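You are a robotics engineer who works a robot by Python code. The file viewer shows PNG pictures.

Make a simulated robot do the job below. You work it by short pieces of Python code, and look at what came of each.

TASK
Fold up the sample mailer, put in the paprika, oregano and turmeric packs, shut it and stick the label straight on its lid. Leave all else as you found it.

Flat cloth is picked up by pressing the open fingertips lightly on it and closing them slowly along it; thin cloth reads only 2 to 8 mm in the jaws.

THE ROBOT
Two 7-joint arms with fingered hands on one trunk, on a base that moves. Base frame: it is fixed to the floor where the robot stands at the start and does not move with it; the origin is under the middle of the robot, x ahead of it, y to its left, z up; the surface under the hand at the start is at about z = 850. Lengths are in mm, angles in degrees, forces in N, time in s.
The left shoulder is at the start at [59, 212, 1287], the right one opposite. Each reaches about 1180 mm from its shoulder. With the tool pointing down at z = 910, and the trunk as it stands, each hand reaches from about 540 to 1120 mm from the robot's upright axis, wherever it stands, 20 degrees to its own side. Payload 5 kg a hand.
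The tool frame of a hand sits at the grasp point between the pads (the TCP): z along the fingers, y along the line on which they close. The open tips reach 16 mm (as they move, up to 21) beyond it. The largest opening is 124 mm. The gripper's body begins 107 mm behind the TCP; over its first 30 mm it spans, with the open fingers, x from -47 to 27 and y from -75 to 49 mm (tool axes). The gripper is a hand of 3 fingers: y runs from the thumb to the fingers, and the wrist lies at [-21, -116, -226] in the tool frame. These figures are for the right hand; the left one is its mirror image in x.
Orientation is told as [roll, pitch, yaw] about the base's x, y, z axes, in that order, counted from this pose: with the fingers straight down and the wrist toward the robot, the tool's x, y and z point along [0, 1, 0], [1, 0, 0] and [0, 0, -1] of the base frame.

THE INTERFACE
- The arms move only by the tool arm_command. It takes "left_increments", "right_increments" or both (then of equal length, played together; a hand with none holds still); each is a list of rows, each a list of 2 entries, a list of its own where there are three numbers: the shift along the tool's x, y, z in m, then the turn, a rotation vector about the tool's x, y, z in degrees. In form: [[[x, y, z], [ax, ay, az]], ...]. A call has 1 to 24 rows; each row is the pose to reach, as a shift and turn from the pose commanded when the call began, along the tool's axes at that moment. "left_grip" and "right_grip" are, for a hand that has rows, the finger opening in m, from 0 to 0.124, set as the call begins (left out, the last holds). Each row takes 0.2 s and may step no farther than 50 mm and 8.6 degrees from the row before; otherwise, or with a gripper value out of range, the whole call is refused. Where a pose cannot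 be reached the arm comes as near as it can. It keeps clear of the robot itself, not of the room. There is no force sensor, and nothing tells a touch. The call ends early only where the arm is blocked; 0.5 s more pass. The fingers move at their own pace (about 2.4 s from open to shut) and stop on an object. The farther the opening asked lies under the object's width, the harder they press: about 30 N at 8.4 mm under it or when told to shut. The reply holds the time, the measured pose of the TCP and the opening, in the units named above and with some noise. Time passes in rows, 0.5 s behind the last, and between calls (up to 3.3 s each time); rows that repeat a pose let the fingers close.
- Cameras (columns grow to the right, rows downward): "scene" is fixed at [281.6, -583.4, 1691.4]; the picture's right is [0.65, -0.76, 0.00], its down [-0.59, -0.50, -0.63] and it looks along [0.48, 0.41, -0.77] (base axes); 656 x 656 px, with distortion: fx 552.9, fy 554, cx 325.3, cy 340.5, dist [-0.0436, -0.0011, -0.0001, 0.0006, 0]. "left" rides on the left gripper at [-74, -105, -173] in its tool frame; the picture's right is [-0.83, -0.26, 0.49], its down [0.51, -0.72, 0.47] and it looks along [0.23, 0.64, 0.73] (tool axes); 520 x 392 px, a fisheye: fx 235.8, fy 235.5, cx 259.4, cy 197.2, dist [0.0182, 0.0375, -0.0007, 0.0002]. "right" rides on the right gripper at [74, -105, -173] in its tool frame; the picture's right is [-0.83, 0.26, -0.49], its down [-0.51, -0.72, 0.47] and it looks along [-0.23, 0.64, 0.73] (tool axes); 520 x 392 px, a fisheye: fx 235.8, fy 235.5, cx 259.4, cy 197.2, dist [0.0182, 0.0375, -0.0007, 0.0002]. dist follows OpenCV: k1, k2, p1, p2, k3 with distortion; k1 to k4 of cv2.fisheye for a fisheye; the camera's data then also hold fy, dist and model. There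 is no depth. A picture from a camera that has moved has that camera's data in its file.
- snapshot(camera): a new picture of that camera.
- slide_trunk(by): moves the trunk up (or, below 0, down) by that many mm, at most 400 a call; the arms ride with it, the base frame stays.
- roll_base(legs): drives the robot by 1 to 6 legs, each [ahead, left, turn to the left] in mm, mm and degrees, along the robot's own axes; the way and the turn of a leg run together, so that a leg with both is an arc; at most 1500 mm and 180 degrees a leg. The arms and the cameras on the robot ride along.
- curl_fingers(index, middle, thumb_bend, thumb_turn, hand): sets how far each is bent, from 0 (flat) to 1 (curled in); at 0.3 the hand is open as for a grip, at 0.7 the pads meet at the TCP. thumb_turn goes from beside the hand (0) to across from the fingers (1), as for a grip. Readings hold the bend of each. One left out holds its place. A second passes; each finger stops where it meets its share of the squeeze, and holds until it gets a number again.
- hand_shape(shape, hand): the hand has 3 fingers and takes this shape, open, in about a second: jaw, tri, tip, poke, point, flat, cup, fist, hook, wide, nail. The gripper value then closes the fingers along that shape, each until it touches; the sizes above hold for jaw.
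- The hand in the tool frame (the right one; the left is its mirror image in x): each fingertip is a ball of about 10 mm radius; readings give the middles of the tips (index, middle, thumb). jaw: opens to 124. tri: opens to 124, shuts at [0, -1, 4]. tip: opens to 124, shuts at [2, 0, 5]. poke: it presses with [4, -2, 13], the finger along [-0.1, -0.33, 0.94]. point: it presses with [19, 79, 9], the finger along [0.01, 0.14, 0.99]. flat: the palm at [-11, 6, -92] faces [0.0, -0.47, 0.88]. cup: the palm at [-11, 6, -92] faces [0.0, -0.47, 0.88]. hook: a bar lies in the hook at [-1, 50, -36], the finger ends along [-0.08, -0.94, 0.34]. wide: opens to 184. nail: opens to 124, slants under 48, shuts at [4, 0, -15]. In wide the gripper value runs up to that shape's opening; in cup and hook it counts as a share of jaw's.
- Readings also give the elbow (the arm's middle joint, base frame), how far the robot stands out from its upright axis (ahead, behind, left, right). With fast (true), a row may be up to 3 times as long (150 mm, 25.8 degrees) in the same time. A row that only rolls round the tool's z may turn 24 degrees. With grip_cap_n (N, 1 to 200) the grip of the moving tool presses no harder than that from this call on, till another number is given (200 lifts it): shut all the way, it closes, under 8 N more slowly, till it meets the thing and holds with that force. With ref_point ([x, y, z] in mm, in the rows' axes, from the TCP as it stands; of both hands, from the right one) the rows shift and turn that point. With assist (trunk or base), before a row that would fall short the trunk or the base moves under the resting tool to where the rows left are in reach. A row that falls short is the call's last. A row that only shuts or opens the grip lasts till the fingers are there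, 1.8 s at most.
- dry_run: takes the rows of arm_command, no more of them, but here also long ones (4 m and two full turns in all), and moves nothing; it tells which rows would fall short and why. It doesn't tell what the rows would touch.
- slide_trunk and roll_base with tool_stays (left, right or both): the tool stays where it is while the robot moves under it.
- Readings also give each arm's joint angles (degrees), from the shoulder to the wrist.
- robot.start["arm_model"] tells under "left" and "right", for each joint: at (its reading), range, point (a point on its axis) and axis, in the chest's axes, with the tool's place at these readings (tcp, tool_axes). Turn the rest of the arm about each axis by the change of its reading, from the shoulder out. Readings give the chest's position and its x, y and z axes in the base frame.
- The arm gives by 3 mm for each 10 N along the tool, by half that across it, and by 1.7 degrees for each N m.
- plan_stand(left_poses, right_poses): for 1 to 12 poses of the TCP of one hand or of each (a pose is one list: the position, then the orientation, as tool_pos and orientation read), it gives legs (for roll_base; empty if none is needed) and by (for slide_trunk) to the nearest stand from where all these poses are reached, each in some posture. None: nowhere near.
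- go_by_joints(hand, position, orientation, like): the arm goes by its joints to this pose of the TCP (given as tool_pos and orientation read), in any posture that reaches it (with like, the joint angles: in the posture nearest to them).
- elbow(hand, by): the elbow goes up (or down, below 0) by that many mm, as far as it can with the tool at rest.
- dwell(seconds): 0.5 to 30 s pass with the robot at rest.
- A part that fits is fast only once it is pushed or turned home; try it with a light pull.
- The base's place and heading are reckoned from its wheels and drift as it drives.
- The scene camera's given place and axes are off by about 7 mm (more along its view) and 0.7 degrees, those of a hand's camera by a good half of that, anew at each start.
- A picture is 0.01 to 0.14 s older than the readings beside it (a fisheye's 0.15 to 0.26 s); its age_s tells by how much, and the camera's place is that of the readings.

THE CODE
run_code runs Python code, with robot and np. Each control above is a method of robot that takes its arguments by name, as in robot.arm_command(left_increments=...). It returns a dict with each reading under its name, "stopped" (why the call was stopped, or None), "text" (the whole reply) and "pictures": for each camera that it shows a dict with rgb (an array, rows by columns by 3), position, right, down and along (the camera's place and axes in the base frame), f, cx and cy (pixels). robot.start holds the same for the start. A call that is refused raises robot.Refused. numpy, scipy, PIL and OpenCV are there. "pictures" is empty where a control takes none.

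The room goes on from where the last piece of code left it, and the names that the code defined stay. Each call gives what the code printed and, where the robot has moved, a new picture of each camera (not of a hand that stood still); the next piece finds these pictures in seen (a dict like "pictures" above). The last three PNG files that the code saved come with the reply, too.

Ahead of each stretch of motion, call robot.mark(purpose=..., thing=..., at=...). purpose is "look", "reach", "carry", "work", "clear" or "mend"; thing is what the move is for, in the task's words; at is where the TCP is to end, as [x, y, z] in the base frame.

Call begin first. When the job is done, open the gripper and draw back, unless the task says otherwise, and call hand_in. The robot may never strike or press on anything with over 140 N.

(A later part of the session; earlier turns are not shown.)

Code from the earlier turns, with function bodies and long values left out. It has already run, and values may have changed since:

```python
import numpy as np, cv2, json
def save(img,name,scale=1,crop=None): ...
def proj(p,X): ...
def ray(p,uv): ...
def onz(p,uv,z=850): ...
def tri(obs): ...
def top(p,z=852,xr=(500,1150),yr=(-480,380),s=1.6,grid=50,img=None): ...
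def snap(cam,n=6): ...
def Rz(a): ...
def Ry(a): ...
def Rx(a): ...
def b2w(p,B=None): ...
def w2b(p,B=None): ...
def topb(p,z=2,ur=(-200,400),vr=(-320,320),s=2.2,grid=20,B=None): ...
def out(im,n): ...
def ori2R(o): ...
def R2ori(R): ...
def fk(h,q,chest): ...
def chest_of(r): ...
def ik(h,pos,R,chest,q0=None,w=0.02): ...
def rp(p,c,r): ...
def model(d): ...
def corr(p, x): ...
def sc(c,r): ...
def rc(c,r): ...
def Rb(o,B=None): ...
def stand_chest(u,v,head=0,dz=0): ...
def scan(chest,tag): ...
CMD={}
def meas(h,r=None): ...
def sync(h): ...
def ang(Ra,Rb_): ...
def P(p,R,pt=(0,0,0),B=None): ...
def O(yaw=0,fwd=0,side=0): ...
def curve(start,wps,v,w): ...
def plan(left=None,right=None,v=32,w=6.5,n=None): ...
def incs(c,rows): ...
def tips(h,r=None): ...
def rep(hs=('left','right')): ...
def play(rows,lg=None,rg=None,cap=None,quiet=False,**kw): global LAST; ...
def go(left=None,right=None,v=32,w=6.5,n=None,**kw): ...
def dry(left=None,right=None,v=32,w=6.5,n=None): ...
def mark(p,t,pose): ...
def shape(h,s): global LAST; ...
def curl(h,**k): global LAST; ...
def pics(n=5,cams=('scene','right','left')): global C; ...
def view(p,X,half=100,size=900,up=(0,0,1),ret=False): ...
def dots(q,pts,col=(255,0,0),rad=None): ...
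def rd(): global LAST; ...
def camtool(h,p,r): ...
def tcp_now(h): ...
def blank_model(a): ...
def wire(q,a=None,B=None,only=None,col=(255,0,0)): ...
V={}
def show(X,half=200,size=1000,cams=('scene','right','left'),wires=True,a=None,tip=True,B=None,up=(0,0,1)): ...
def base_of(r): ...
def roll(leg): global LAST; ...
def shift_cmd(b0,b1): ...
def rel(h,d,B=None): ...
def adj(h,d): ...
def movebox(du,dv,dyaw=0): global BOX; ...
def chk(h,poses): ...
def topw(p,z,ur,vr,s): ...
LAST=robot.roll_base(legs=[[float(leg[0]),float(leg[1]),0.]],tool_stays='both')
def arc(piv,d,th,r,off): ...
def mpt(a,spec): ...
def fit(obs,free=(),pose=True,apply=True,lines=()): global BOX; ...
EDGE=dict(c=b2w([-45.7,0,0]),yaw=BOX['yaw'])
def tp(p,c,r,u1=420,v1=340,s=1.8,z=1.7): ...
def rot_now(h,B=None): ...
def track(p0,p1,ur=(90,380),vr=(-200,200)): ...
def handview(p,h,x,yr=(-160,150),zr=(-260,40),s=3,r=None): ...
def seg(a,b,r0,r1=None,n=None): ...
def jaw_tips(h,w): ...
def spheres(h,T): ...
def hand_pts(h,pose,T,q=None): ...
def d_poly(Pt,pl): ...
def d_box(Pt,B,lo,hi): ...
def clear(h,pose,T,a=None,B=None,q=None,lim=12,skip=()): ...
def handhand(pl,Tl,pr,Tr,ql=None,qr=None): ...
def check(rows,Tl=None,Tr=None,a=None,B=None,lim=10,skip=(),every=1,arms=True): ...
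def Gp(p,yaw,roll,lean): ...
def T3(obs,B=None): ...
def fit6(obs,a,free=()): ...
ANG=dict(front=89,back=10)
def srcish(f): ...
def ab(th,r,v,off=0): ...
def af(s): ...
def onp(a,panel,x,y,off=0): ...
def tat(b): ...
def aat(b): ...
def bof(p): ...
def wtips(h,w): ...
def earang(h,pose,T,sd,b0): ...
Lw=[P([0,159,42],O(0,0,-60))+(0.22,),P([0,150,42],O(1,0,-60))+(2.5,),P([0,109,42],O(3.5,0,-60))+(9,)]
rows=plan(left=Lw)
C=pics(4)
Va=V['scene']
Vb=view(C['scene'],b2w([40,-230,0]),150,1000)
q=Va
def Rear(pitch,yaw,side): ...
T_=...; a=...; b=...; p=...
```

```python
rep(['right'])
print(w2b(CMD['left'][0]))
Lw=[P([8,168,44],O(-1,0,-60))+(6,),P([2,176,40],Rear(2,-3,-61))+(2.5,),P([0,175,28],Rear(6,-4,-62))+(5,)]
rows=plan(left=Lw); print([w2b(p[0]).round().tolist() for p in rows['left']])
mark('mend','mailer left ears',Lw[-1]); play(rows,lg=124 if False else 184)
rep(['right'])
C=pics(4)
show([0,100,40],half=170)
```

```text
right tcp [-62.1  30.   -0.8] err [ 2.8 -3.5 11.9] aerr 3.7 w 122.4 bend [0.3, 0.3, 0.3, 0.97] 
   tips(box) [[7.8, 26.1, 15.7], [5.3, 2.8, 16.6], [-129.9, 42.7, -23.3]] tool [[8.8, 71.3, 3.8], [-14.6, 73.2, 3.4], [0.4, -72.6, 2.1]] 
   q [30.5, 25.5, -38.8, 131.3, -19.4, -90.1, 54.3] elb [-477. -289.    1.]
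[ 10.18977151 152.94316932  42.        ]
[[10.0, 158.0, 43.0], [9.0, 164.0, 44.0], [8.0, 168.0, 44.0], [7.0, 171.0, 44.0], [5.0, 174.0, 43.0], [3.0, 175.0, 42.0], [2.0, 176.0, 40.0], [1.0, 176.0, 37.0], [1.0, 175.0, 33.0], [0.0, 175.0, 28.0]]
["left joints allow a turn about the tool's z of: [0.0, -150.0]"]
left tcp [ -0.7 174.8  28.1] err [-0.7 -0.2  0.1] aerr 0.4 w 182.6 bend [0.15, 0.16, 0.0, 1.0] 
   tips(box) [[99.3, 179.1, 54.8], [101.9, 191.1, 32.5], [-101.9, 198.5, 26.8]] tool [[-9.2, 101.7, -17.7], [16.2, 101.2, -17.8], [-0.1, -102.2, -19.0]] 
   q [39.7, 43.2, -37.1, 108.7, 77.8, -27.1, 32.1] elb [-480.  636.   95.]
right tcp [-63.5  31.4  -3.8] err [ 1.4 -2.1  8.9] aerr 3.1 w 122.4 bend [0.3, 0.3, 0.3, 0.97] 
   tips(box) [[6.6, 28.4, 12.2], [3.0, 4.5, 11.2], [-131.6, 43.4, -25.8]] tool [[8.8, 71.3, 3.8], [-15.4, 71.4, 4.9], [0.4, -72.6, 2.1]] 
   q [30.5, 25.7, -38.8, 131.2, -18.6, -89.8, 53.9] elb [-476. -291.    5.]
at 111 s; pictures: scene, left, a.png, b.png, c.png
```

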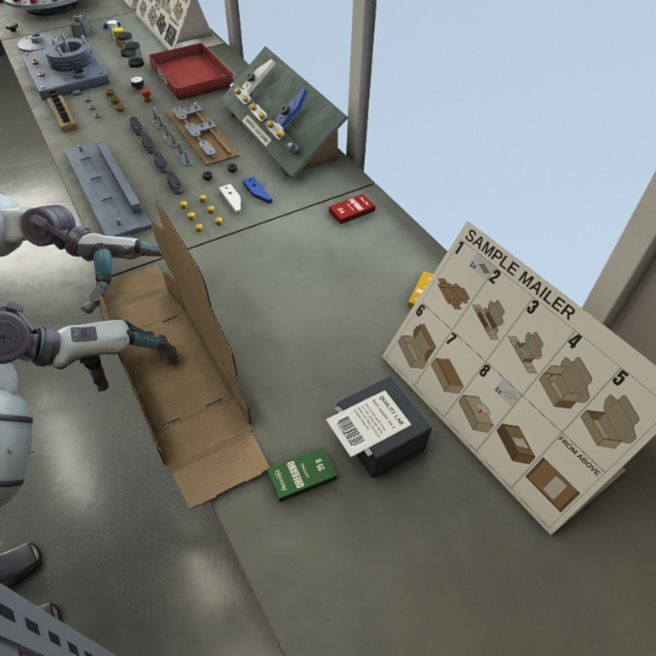

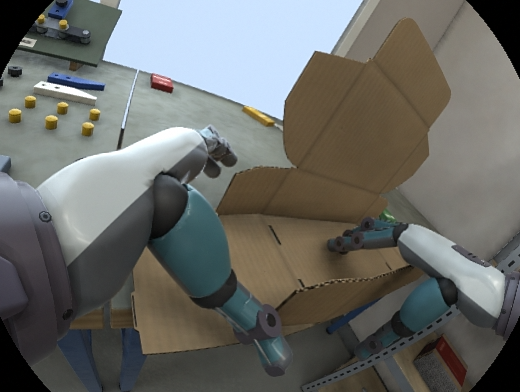

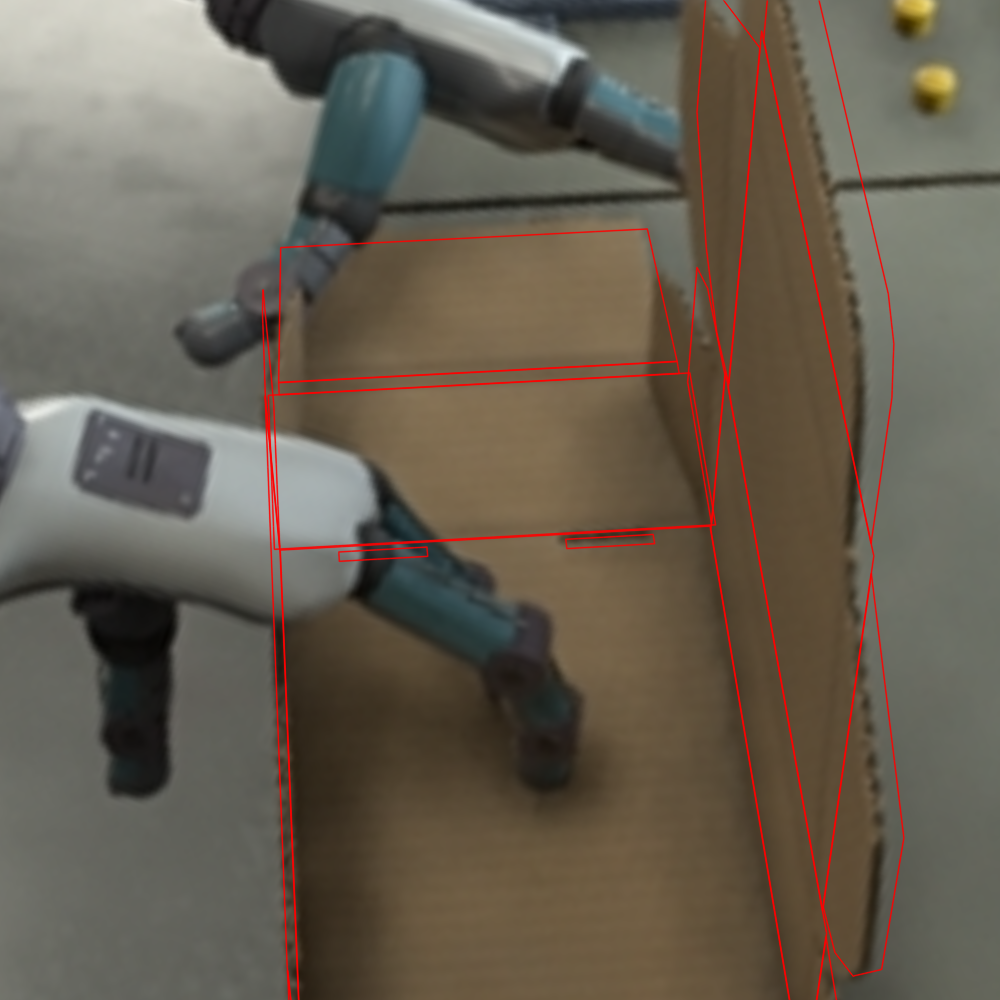

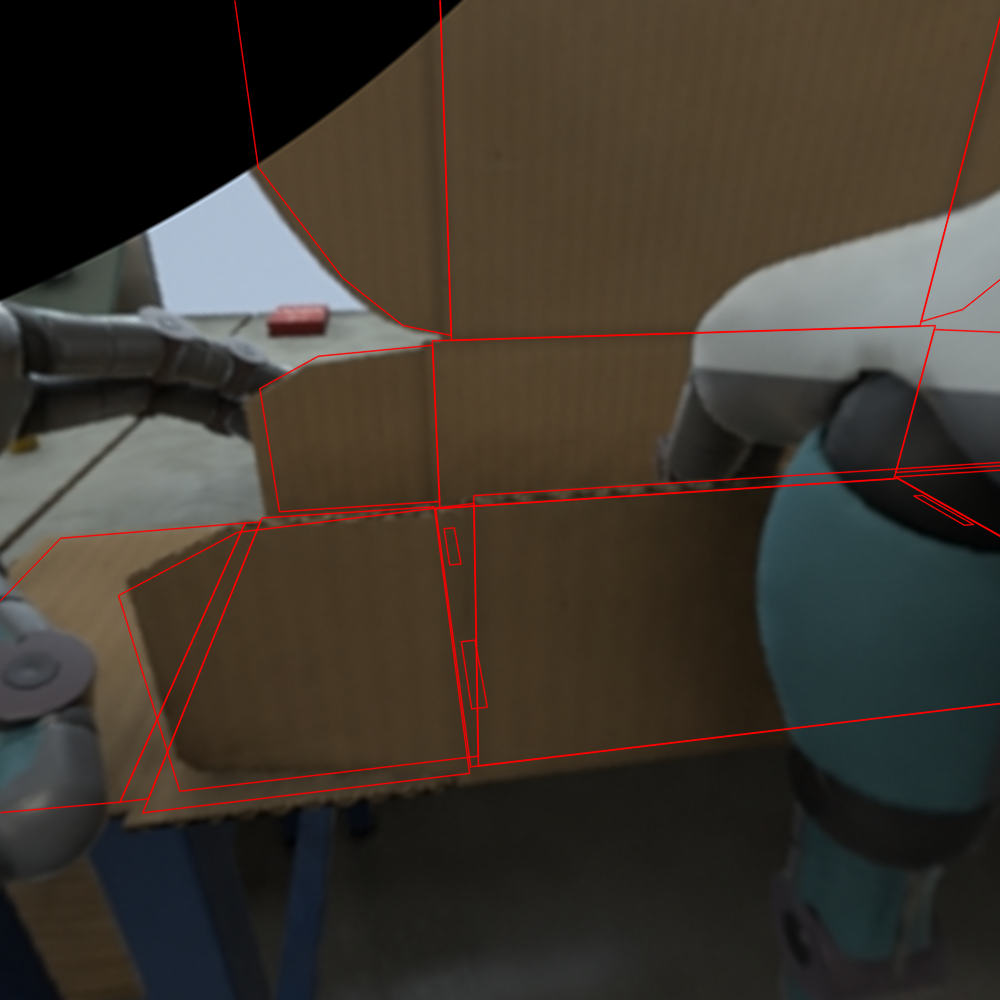

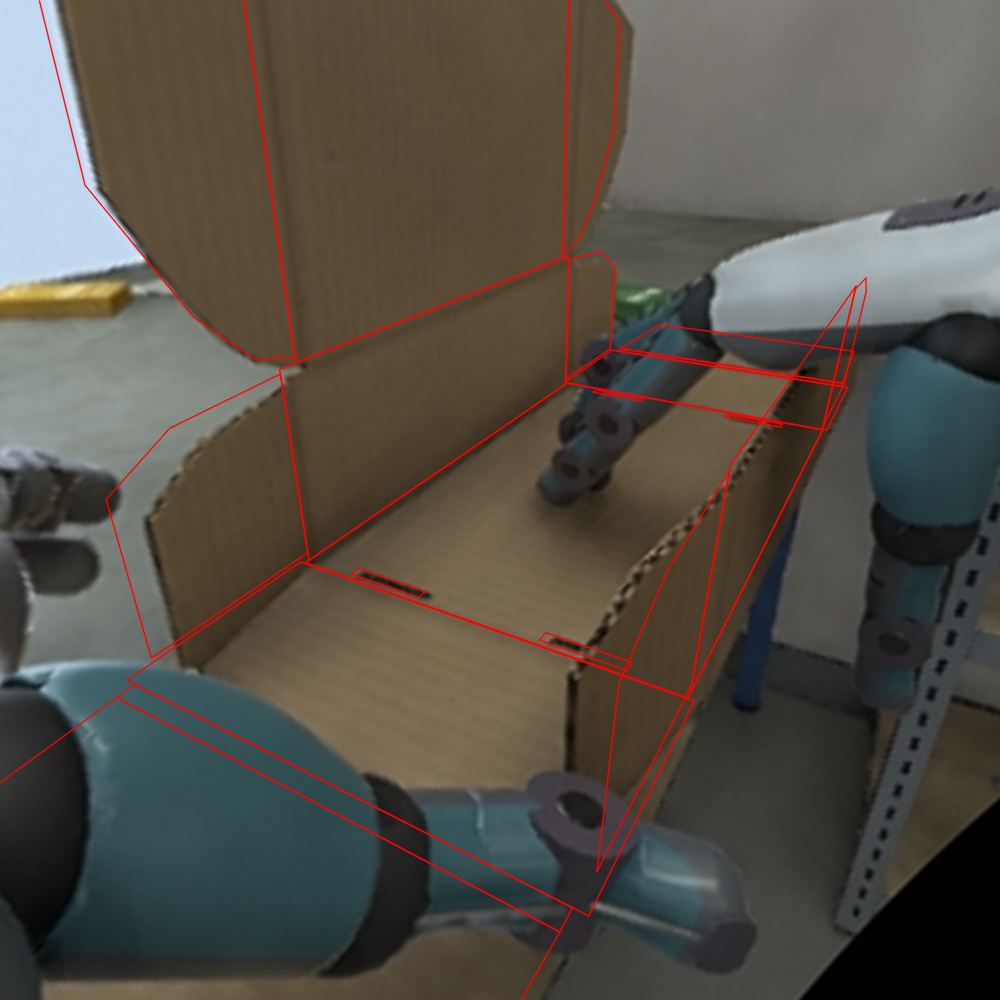

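```python
movebox(0,3,0); ANG.update(fL=10,bL=10,back=91)
mark('work','mailer left ears',CMD['left'])
curl('left',middle=0.56,thumb_bend=0.57); rep(['left'])
C=pics(3); rep(['left'])
r_=earang('left',meas('left'),np.array(LAST['left_fingertips']),'L',[10,10]); print(r_); ANG.update(fL=r_[0][0],bL=r_[1][0])
show([0,120,40],half=150,cams=('scene','left'))
```

```text
left tcp [ -1.3 173.1  32.1] err [-1.3  1.1  4.1] aerr 1.0 w 152.7 bend [0.15, 0.35, 0.1, 1.0] 
   tips(box) [[97.4, 179.0, 57.4], [64.8, 173.8, 21.4], [-62.0, 183.9, 10.0]] tool [[-8.3, 99.9, -19.3], [17.2, 64.7, 3.0], [17.6, -63.0, 2.3]] 
   q [40.1, 43.5, -37.0, 109.0, 77.7, -28.1, 33.4] elb [-481.  635.  100.]
left tcp [ -1.3 173.1  32.1] err [-1.3  1.1  4.1] aerr 1.0 w 152.7 bend [0.15, 0.35, 0.1, 1.0] 
   tips(box) [[97.4, 179.0, 57.4], [64.8, 173.8, 21.4], [-62.0, 183.9, 10.0]] tool [[-8.3, 99.9, -19.3], [17.2, 64.7, 3.0], [17.6, -63.0, 2.3]] 
   q [40.1, 43.5, -37.0, 109.0, 77.7, -28.1, 33.4] elb [-481.  635.  100.]
[(23, 'thumb_tip', 2), (24, 'middle_tip', 2)]
at 112 s; pictures: scene, left, a.png, b.png
```

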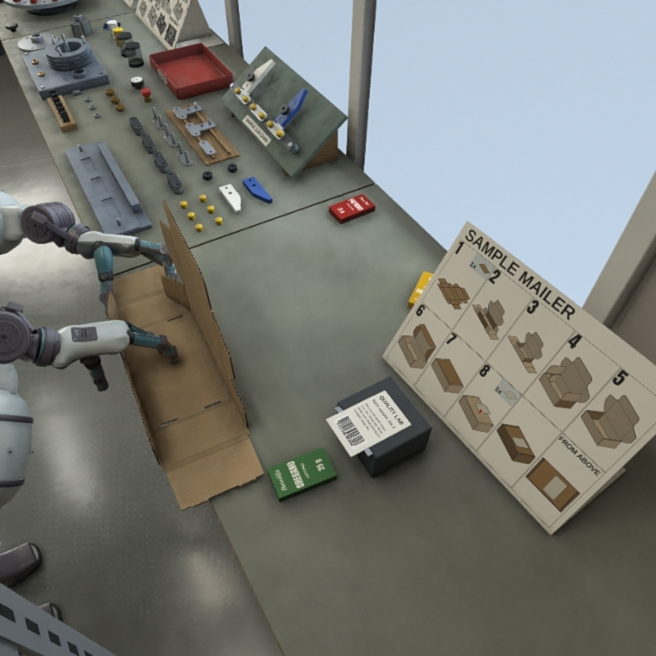

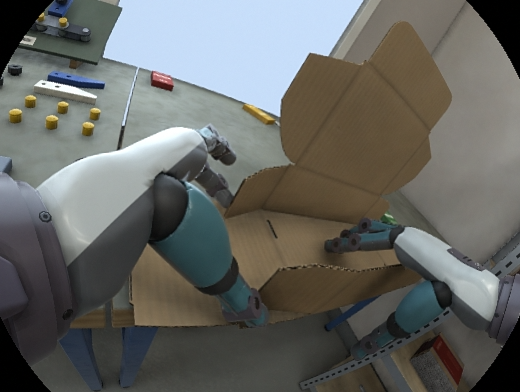

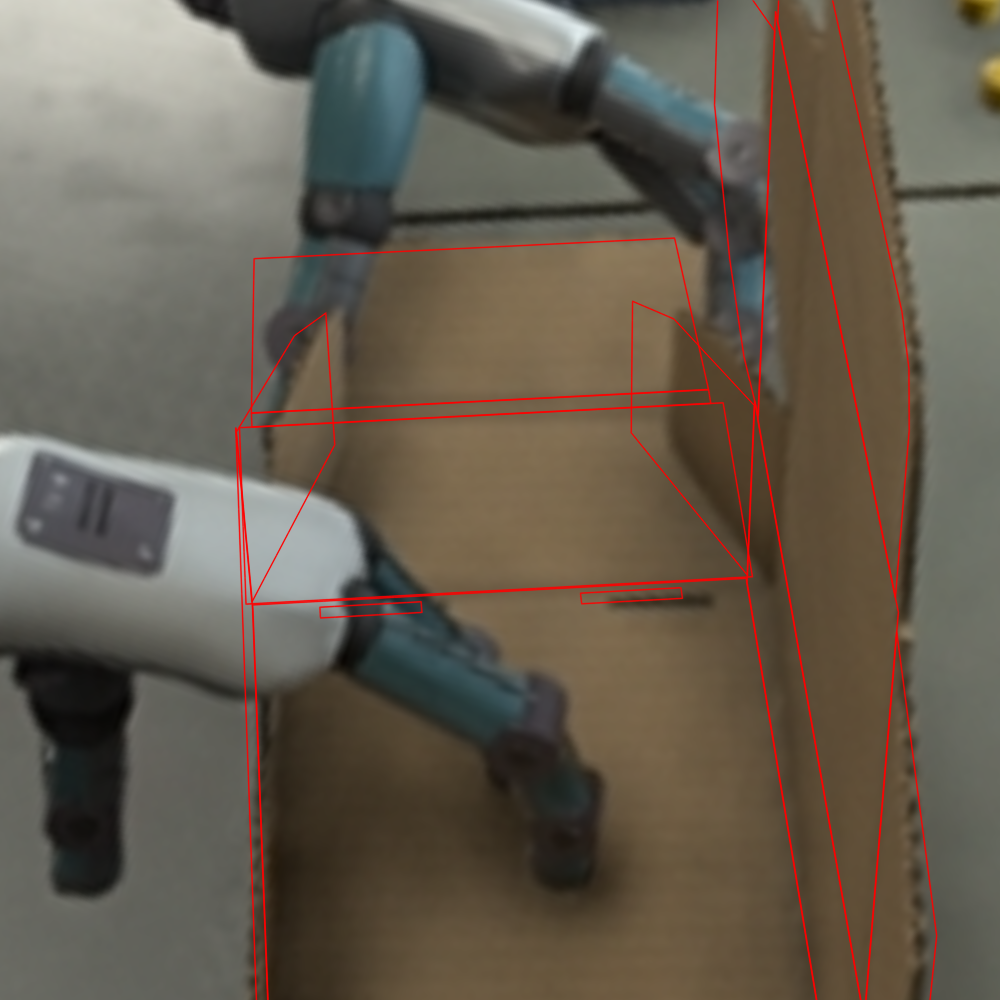

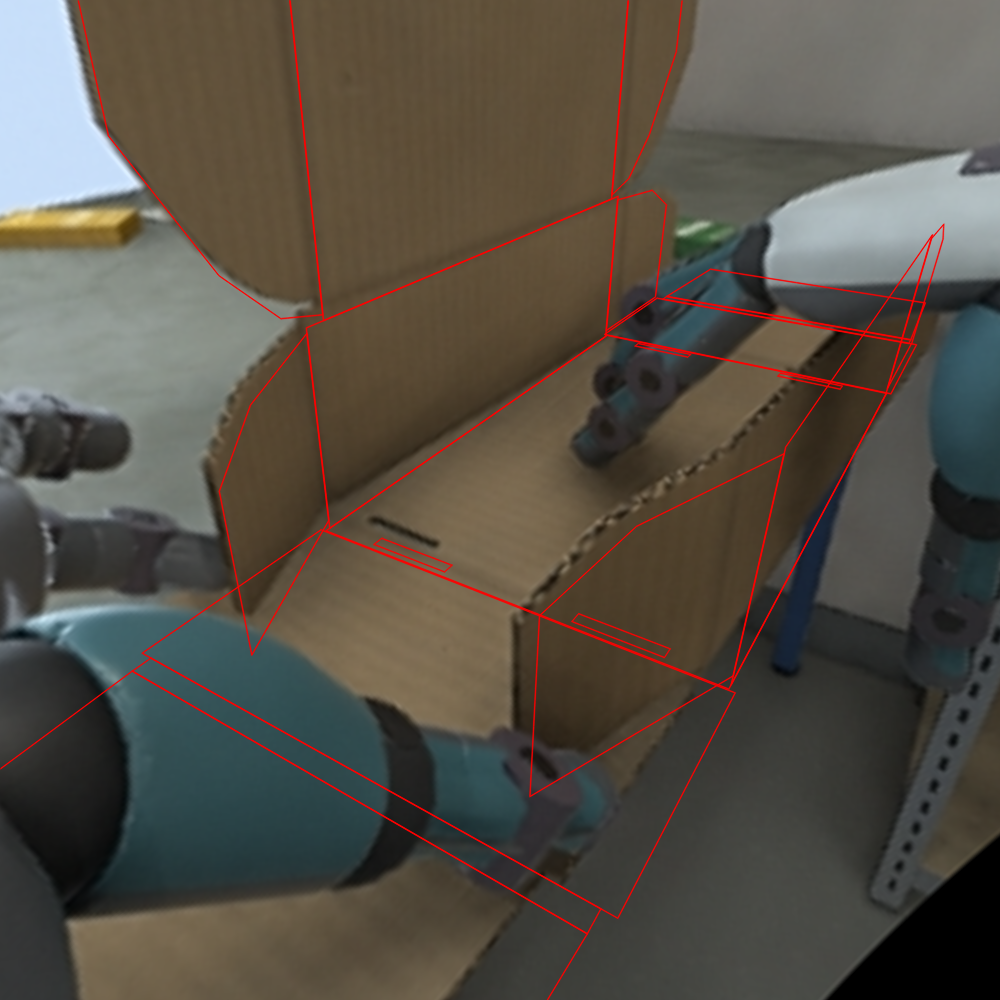

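```python
mark('mend','mailer left ears',CMD['left'])
curl('left',middle=0.45,thumb_bend=0.42,thumb_turn=0.95); rep(['left']); print(LAST['text'][-600:])
```

```text
left tcp [ -2.5 172.   30. ] err [-2.5  0.   2. ] aerr 0.3 w 157.7 bend [0.15, 0.41, 0.35, 0.97] 
   tips(box) [[95.8, 178.7, 56.8], [52.4, 171.9, 18.6], [-72.8, 173.5, 24.6]] tool [[-8.3, 99.9, -19.3], [16.7, 53.3, 5.0], [-3.2, -70.4, 1.8]] 
   q [39.4, 43.3, -36.9, 109.0, 77.6, -26.9, 32.4] elb [-480.  632.   96.]
788.1, 946.8]
right_tool_pos: [519.2, 79.9, 846.9]
right_orientation: [-0.1, -15.8, -29.1]
right_grip_width: 122.4
right_shape: jaw
right_bend: [0.3, 0.3, 0.3, 0.97]
right_fingertips: [[8.8, 71.3, 3.8], [-14.9, 72.3, 5.2], [0.4, -72.6, 2.1]]
right_joint angles: [30.6, 25.7, -38.7, 131.1, -18.3, -89.6, 53.8]
right_elbow: [24.4, -83.1, 855.8]
trunk travel left (down, up): [-477.0, 86.0]
robot x, y, heading: [-4.4, 342.6, -16.6]
stands out: [758.0, 260.0, 621.0, 490.0]
chest position: [34.6, 329.4, 1294.1]
chest axes: [[0.8848, -0.264, -0.384], [0.2859, 0.9582, 0.0001], [0.3679, -0.1099, 0.9233]]
at 114 s; pictures: scene, left
```

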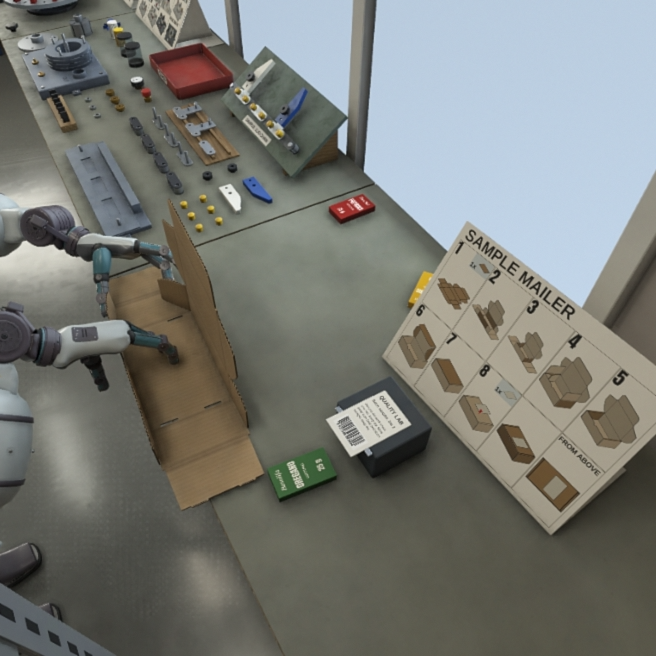

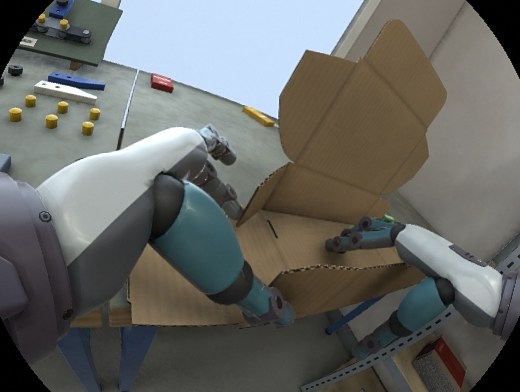

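```python
r=robot.snapshot(camera='scene'); print([k for k in r.keys()])
if 'left_fingertips' in r: LAST=r
rep()
C=pics(4)
movebox(2,0,-3.5)
show([0,0,20],half=300,cams=('scene',),wires=False); Va=V['scene']
for sp in [('slotRa',),('slotRb',),('slotLa',),('slotLb',),('iL',2),('iR',1),('iL',1),('iR',2)]:
    print(sp,proj(V['scene'],b2w(mpt(ANG,sp))).round())
Vb=view(C['left'],b2w([0,140,30]),120,1000); out(Vb['rgb'],'b.png')
```

```text
['stopped', 'text', 'taken', 'pictures']
left tcp [ -2.5 172.   30. ] err [-2.5  0.   2. ] aerr 0.3 w 157.7 bend [0.15, 0.41, 0.35, 0.97] 
   tips(box) [[95.8, 178.7, 56.8], [52.4, 171.9, 18.6], [-72.8, 173.5, 24.6]] tool [[-8.3, 99.9, -19.3], [16.7, 53.3, 5.0], [-3.2, -70.4, 1.8]] 
   q [39.4, 43.3, -36.9, 109.0, 77.6, -26.9, 32.4] elb [-480.  632.   96.]
right tcp [-63.2  28.9  -4.1] err [ 1.7 -1.5  8.6] aerr 2.9 w 122.4 bend [0.3, 0.3, 0.3, 0.97] 
   tips(box) [[6.9, 26.2, 11.6], [4.4, 2.6, 10.6], [-131.5, 40.5, -25.9]] tool [[8.8, 71.3, 3.8], [-14.9, 72.3, 5.2], [0.4, -72.6, 2.1]] 
   q [30.6, 25.7, -38.7, 131.1, -18.3, -89.6, 53.8] elb [-474. -292.    5.]
('slotRa',) [576. 674.]
('slotRb',) [435. 677.]
('slotLa',) [556. 381.]
('slotLb',) [433. 384.]
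('iL', 2) [588. 211.]
('iR', 1) [655. 942.]
('iL', 1) [388. 215.]
('iR', 2) [376. 950.]
at 114 s; pictures: a.png, b.png
```

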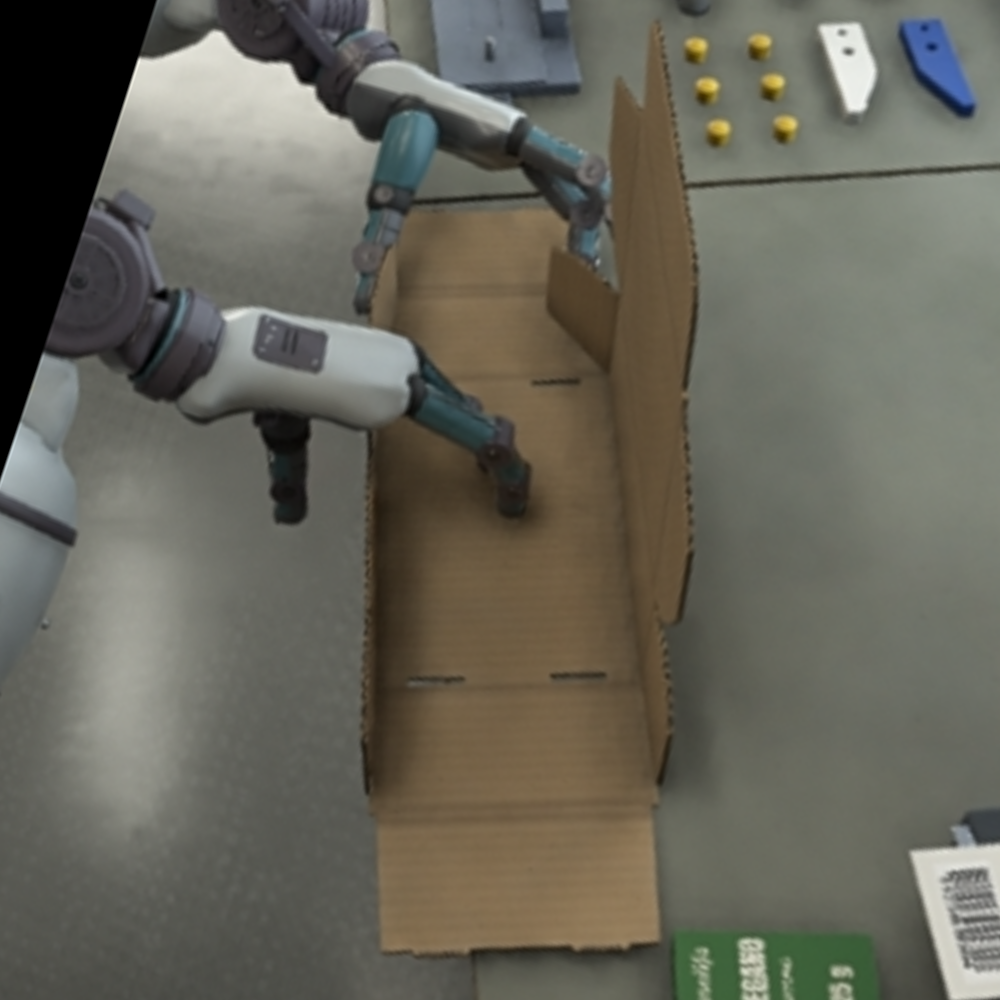

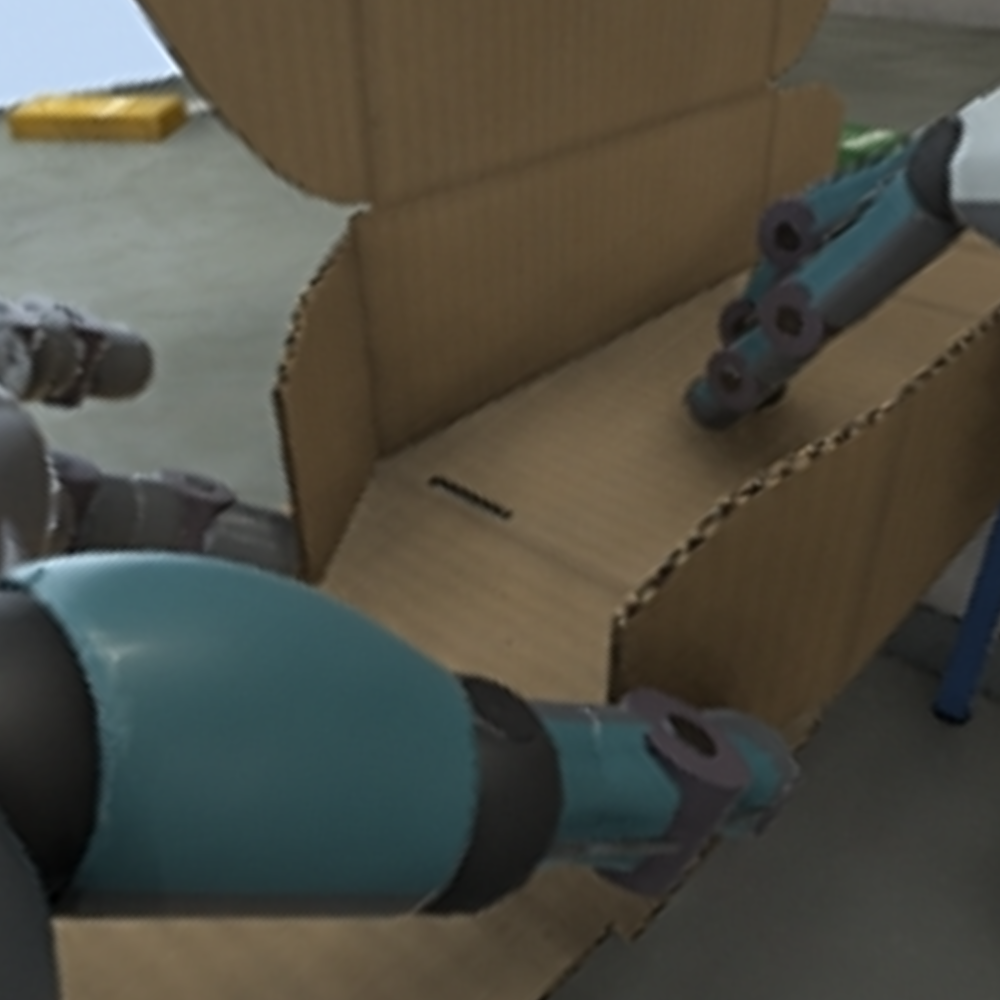

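```python
q=Va
fit([(q,(579,676),('slotRa',)),(q,(436,680),('slotRb',)),(q,(556,382),('slotLa',)),(q,(382,950),('iR',2)),(q,(660,942),('iR',1))])
print(w2b(CMD['left'][0]))
mark('work','mailer left ears',P([0,170,29],Rear(6,-3,-62)))
curl('left',middle=0.57,thumb_bend=0.58)
go(left=[P([0,170,29],Rear(6,-3,-62))],n=4)
C=pics(3)
r_=earang('left',meas('left'),np.array(LAST['left_fingertips']),'L',[10,10]); print(r_); ANG.update(fL=r_[0][0],bL=r_[1][0])
show([0,120,40],half=150,cams=('scene','left'))
```

```text
move [ 0.7 -0.9  0.4] {} res [0.7 1.  0.1 1.1 0.3] []
[-11.99619192 172.51519899  28.        ]
["left joints allow a turn about the tool's z of: [0.0, -150.0]"]
left tcp [ -1.5 169.5  30. ] err [-1.5 -0.5  1. ] aerr 0.2 w 123.7 bend [0.15, 0.57, 0.46, 0.97] 
   tips(box) [[96.6, 177.5, 57.1], [29.9, 172.0, 17.2], [-39.0, 163.6, 30.5]] tool [[-8.3, 99.9, -19.3], [16.1, 29.6, 3.9], [-7.7, -36.9, 4.9]] 
   q [41.9, 42.2, -37.6, 106.2, 83.7, -28.8, 26.1] elb [-500.  601.   97.]
[(10, 'thumb', 9), (10, 'middle', 3)]
at 117 s; pictures: scene, left, a.png, b.png
```

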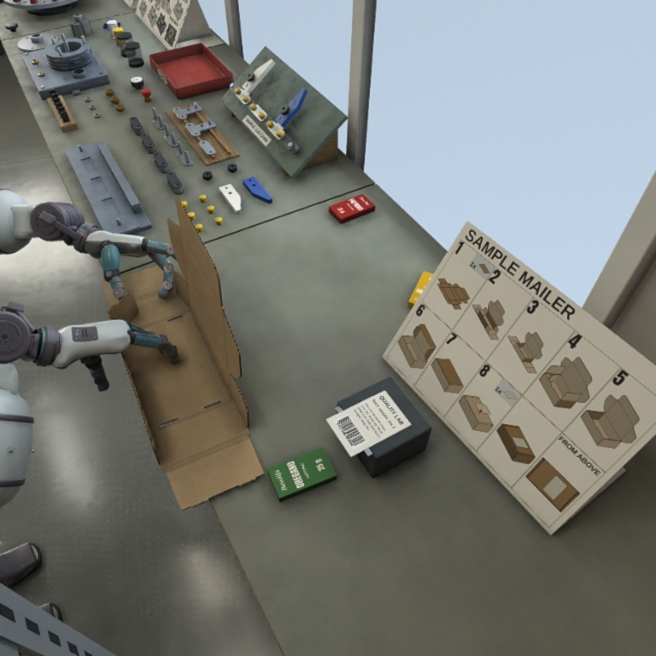

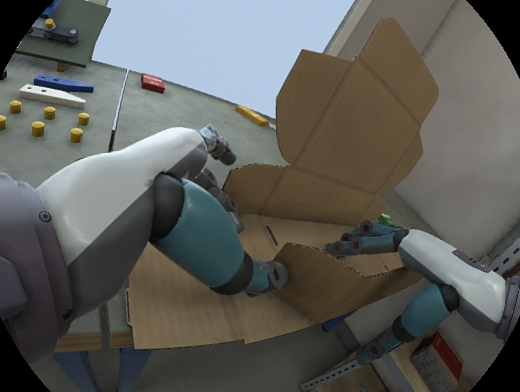

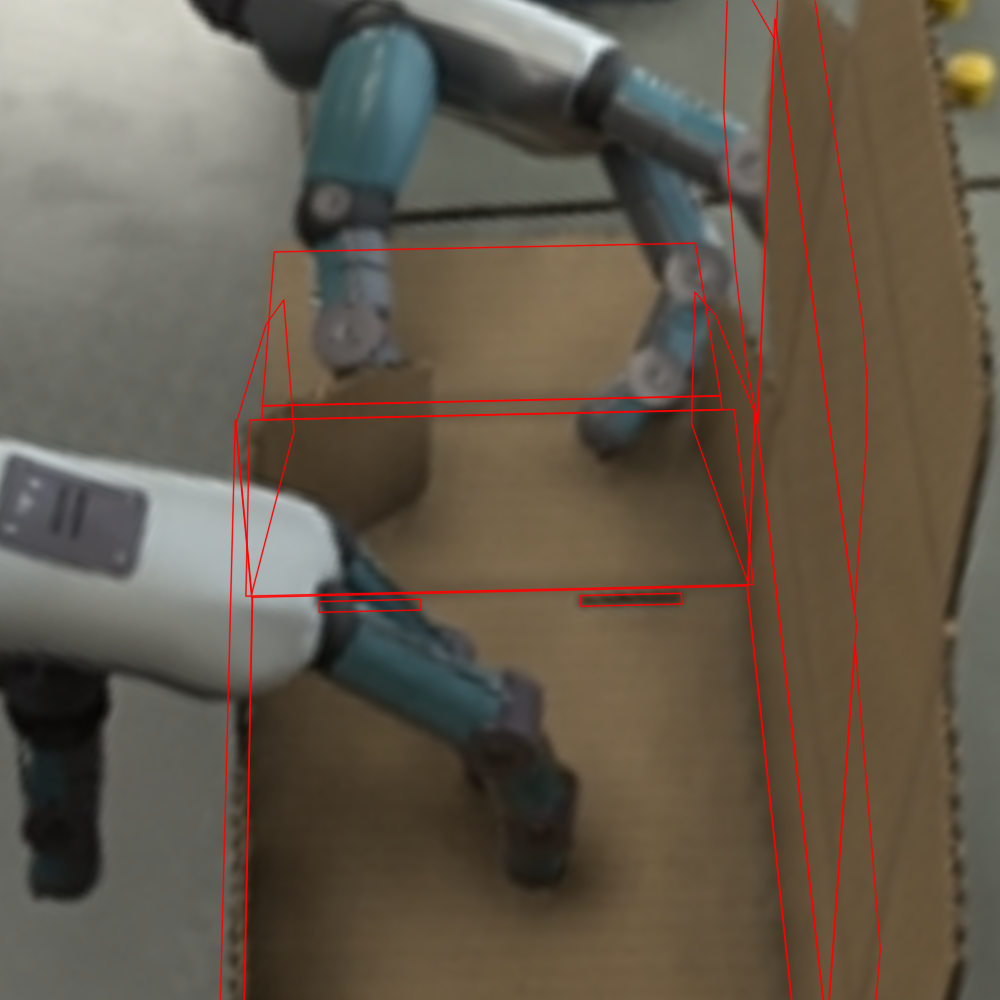

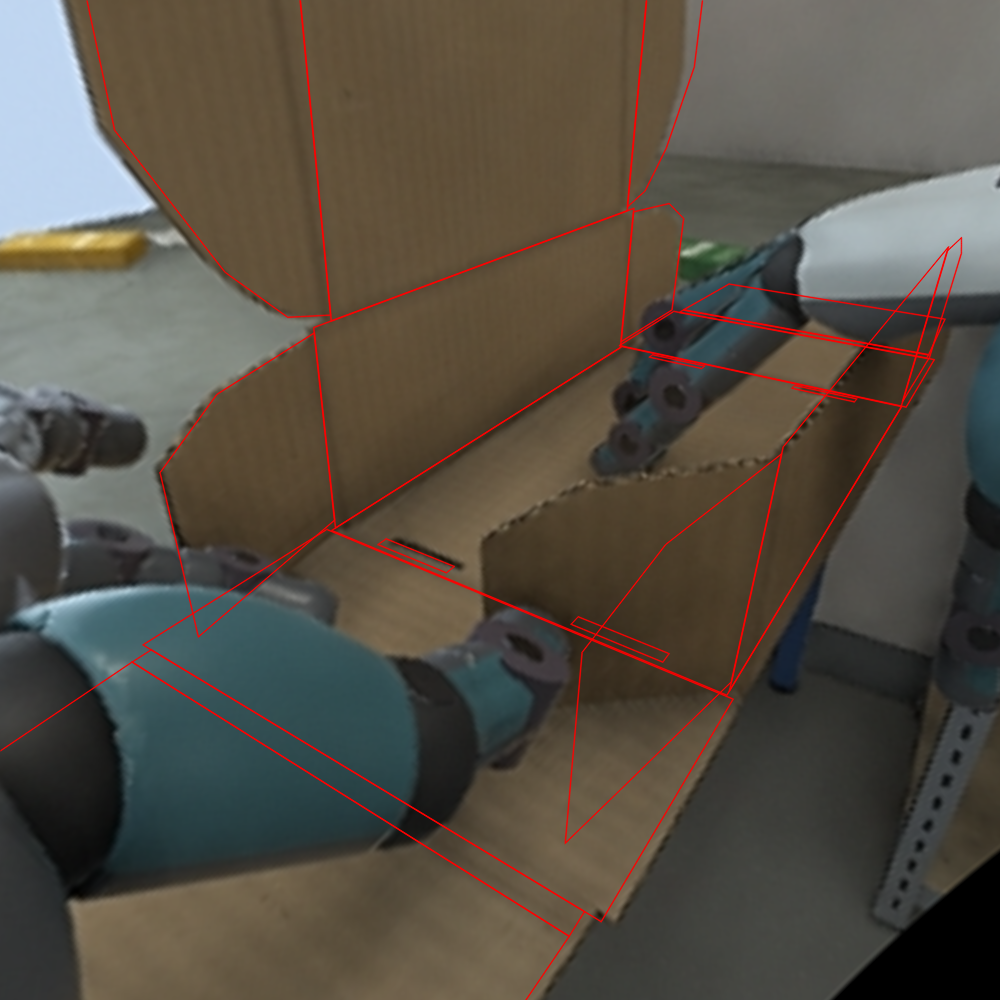

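```python
ANG.update(fL=28,bL=18,back=87)
mark('mend','mailer left ears',P([0,159,29],Rear(5,-3,-62)))
go(left=[P([0,204,31],Rear(5,-3,-62))],v=20,quiet=True)
curl('left',index=0.0,middle=0.22,thumb_bend=0.36,thumb_turn=0.98); rep(['left'])
rows=plan(left=[P([0,201,31],Rear(5,-3,-62))+(1.5,),P([0,161,29],Rear(5,-3,-62))+(14,)])
play(rows)
C=pics(3)
show([0,120,40],half=150,cams=('scene','left'))
```

```text
["left joints allow a turn about the tool's z of: [180.0, -160.0]"]
left tcp [ -0.5 205.4  32.9] err [-0.5  1.4  1.9] aerr 0.2 w 171.6 bend [0.01, 0.22, 0.15, 1.0] 
   tips(box) [[115.1, 218.4, 71.6], [88.5, 205.8, 26.1], [-66.1, 203.1, 28.9]] tool [[-16.1, 117.8, -30.0], [15.3, 87.9, 2.5], [-4.3, -65.5, 4.2]] 
   q [41.1, 44.5, -35.4, 105.3, 89.9, -30.5, 21.9] elb [-510.  617.  110.]
["left joints allow a turn about the tool's z of: [0.0, -150.0]"]
left tcp [  0.5 162.3  28.9] err [ 0.5  1.3 -0.1] aerr 0.1 w 176.8 bend [0.0, 0.22, 0.16, 1.0] 
   tips(box) [[116.2, 175.1, 67.4], [90.6, 163.3, 22.3], [-68.7, 162.8, 25.8]] tool [[-16.1, 117.8, -30.0], [15.4, 89.0, 1.7], [-4.1, -69.1, 1.4]] 
   q [42.8, 41.9, -38.9, 106.2, 81.5, -29.0, 29.3] elb [-494.  600.   98.]
at 121 s; pictures: scene, left, a.png, b.png
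```

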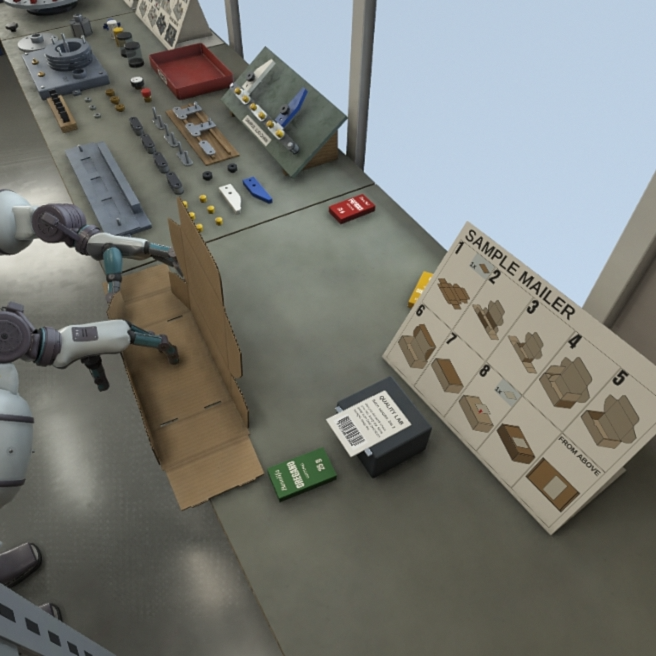

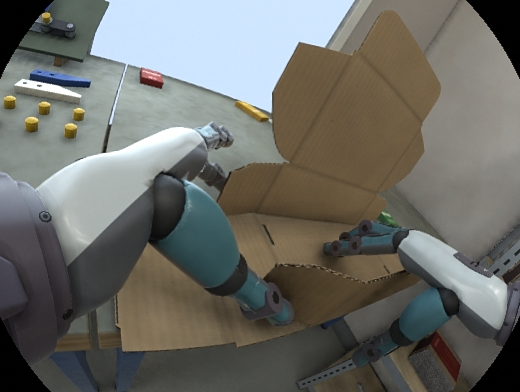

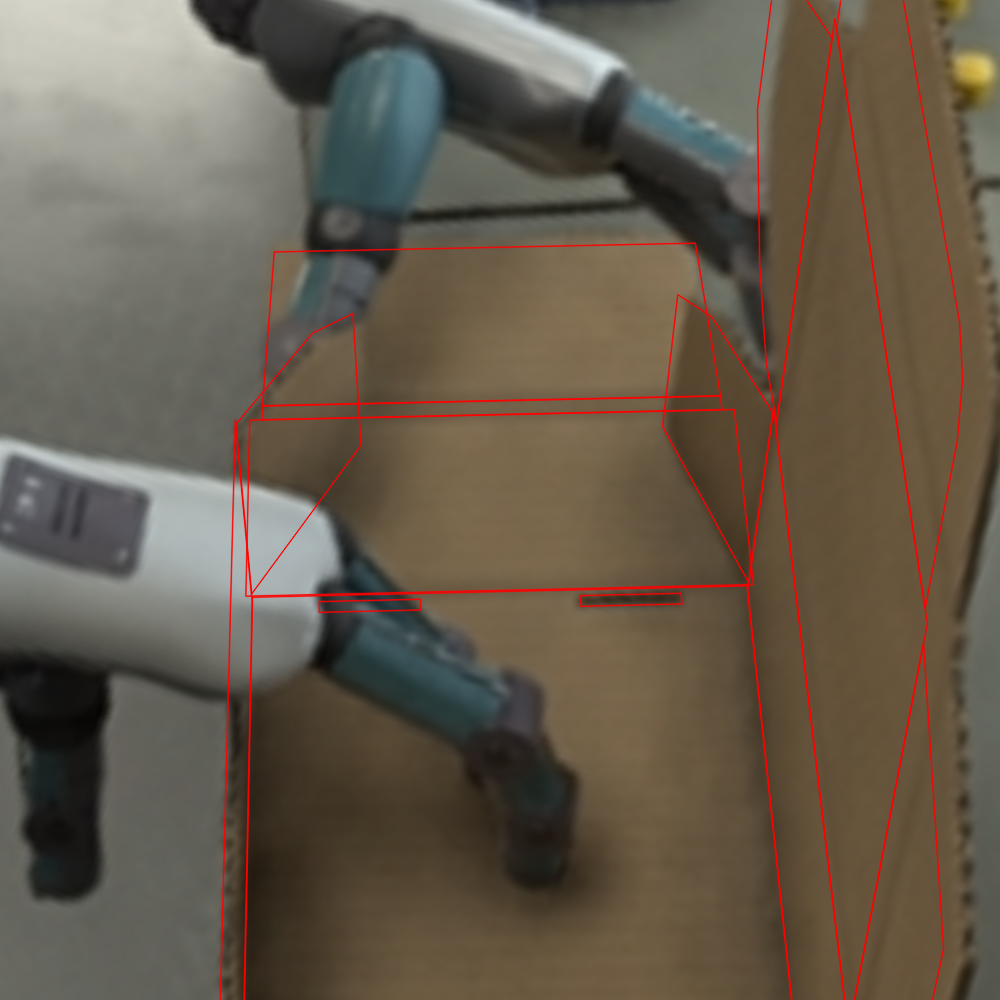

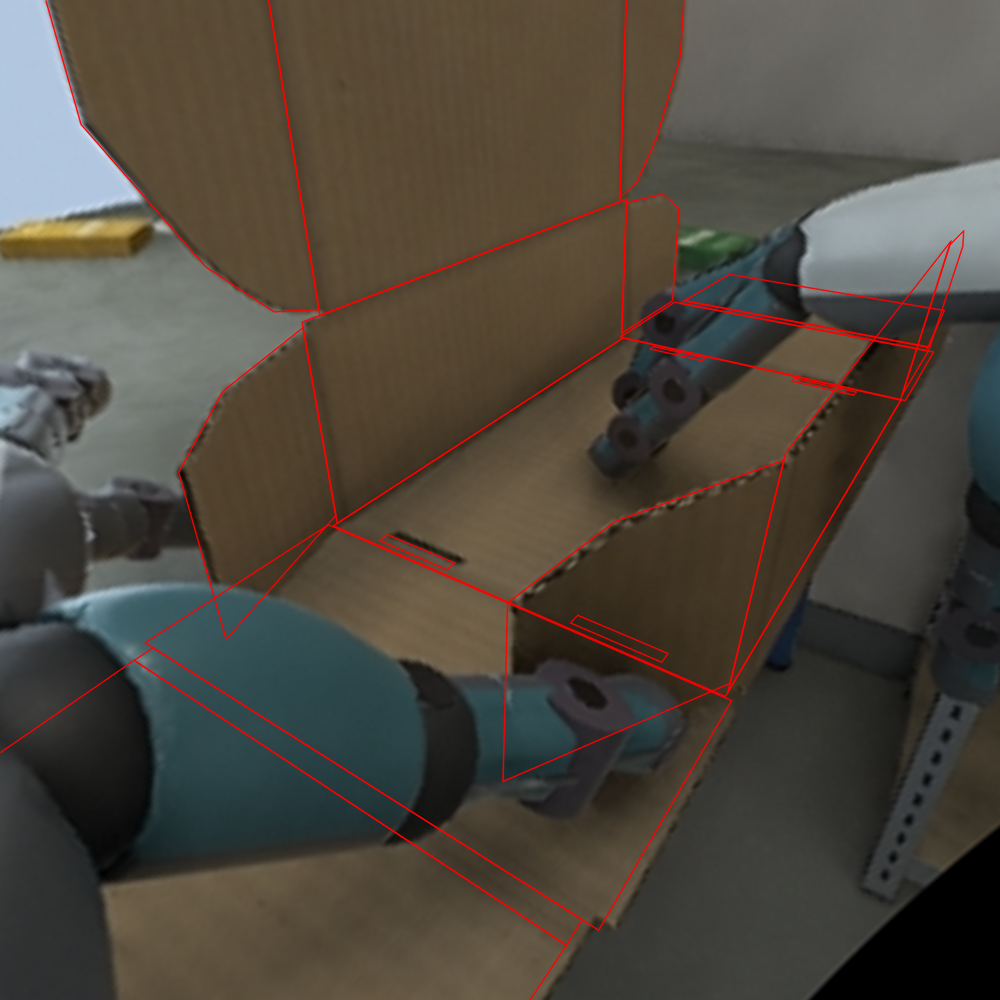

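```python
ANG['back']=86
mark('work','mailer left ears',P([0,108,29],Rear(5,-3,-62)))
curl('left',middle=0.56,thumb_bend=0.60)
go(left=[P([0,154,29],Rear(5,-3,-62))],n=3)
T_=np.array(LAST['left_fingertips']); tb=w2b(tips('left'))
if T_[1,1]<42 and T_[2,1]>-45:
    dyaw=-np.degrees((tb[1,1]-tb[2,1])/(tb[1,0]-tb[2,0])); print('dyaw',dyaw)
    Rr_=Rear(5,-3+np.clip(dyaw,-6,6),-62); mid=(T_[1]+T_[2])/2
    go(left=[P([0,101,w2b(CMD['left'][0]+CMD['left'][1]@mid)[2]],Rr_,mid)],v=11)
    ANG.update(fL=122,bL=122)
C=pics(3)
show([0,100,40],half=150,cams=('scene','left'))
```

```text
["left joints allow a turn about the tool's z of: [0.0, -150.0]"]
left tcp [ -1.  155.7  29.6] err [-1.   1.7  0.6] aerr 0.1 w 155.3 bend [0.0, 0.68, 0.36, 0.97] 
   tips(box) [[114.7, 168.5, 68.3], [18.6, 161.2, 18.2], [-49.6, 150.3, 26.0]] tool [[-16.1, 117.8, -30.0], [14.6, 18.2, 0.4], [-4.4, -48.4, 6.8]] 
   q [42.8, 41.6, -39.1, 106.6, 80.1, -28.9, 30.6] elb [-493.  596.   97.]
at 123 s; pictures: scene, left, a.png, b.png
```

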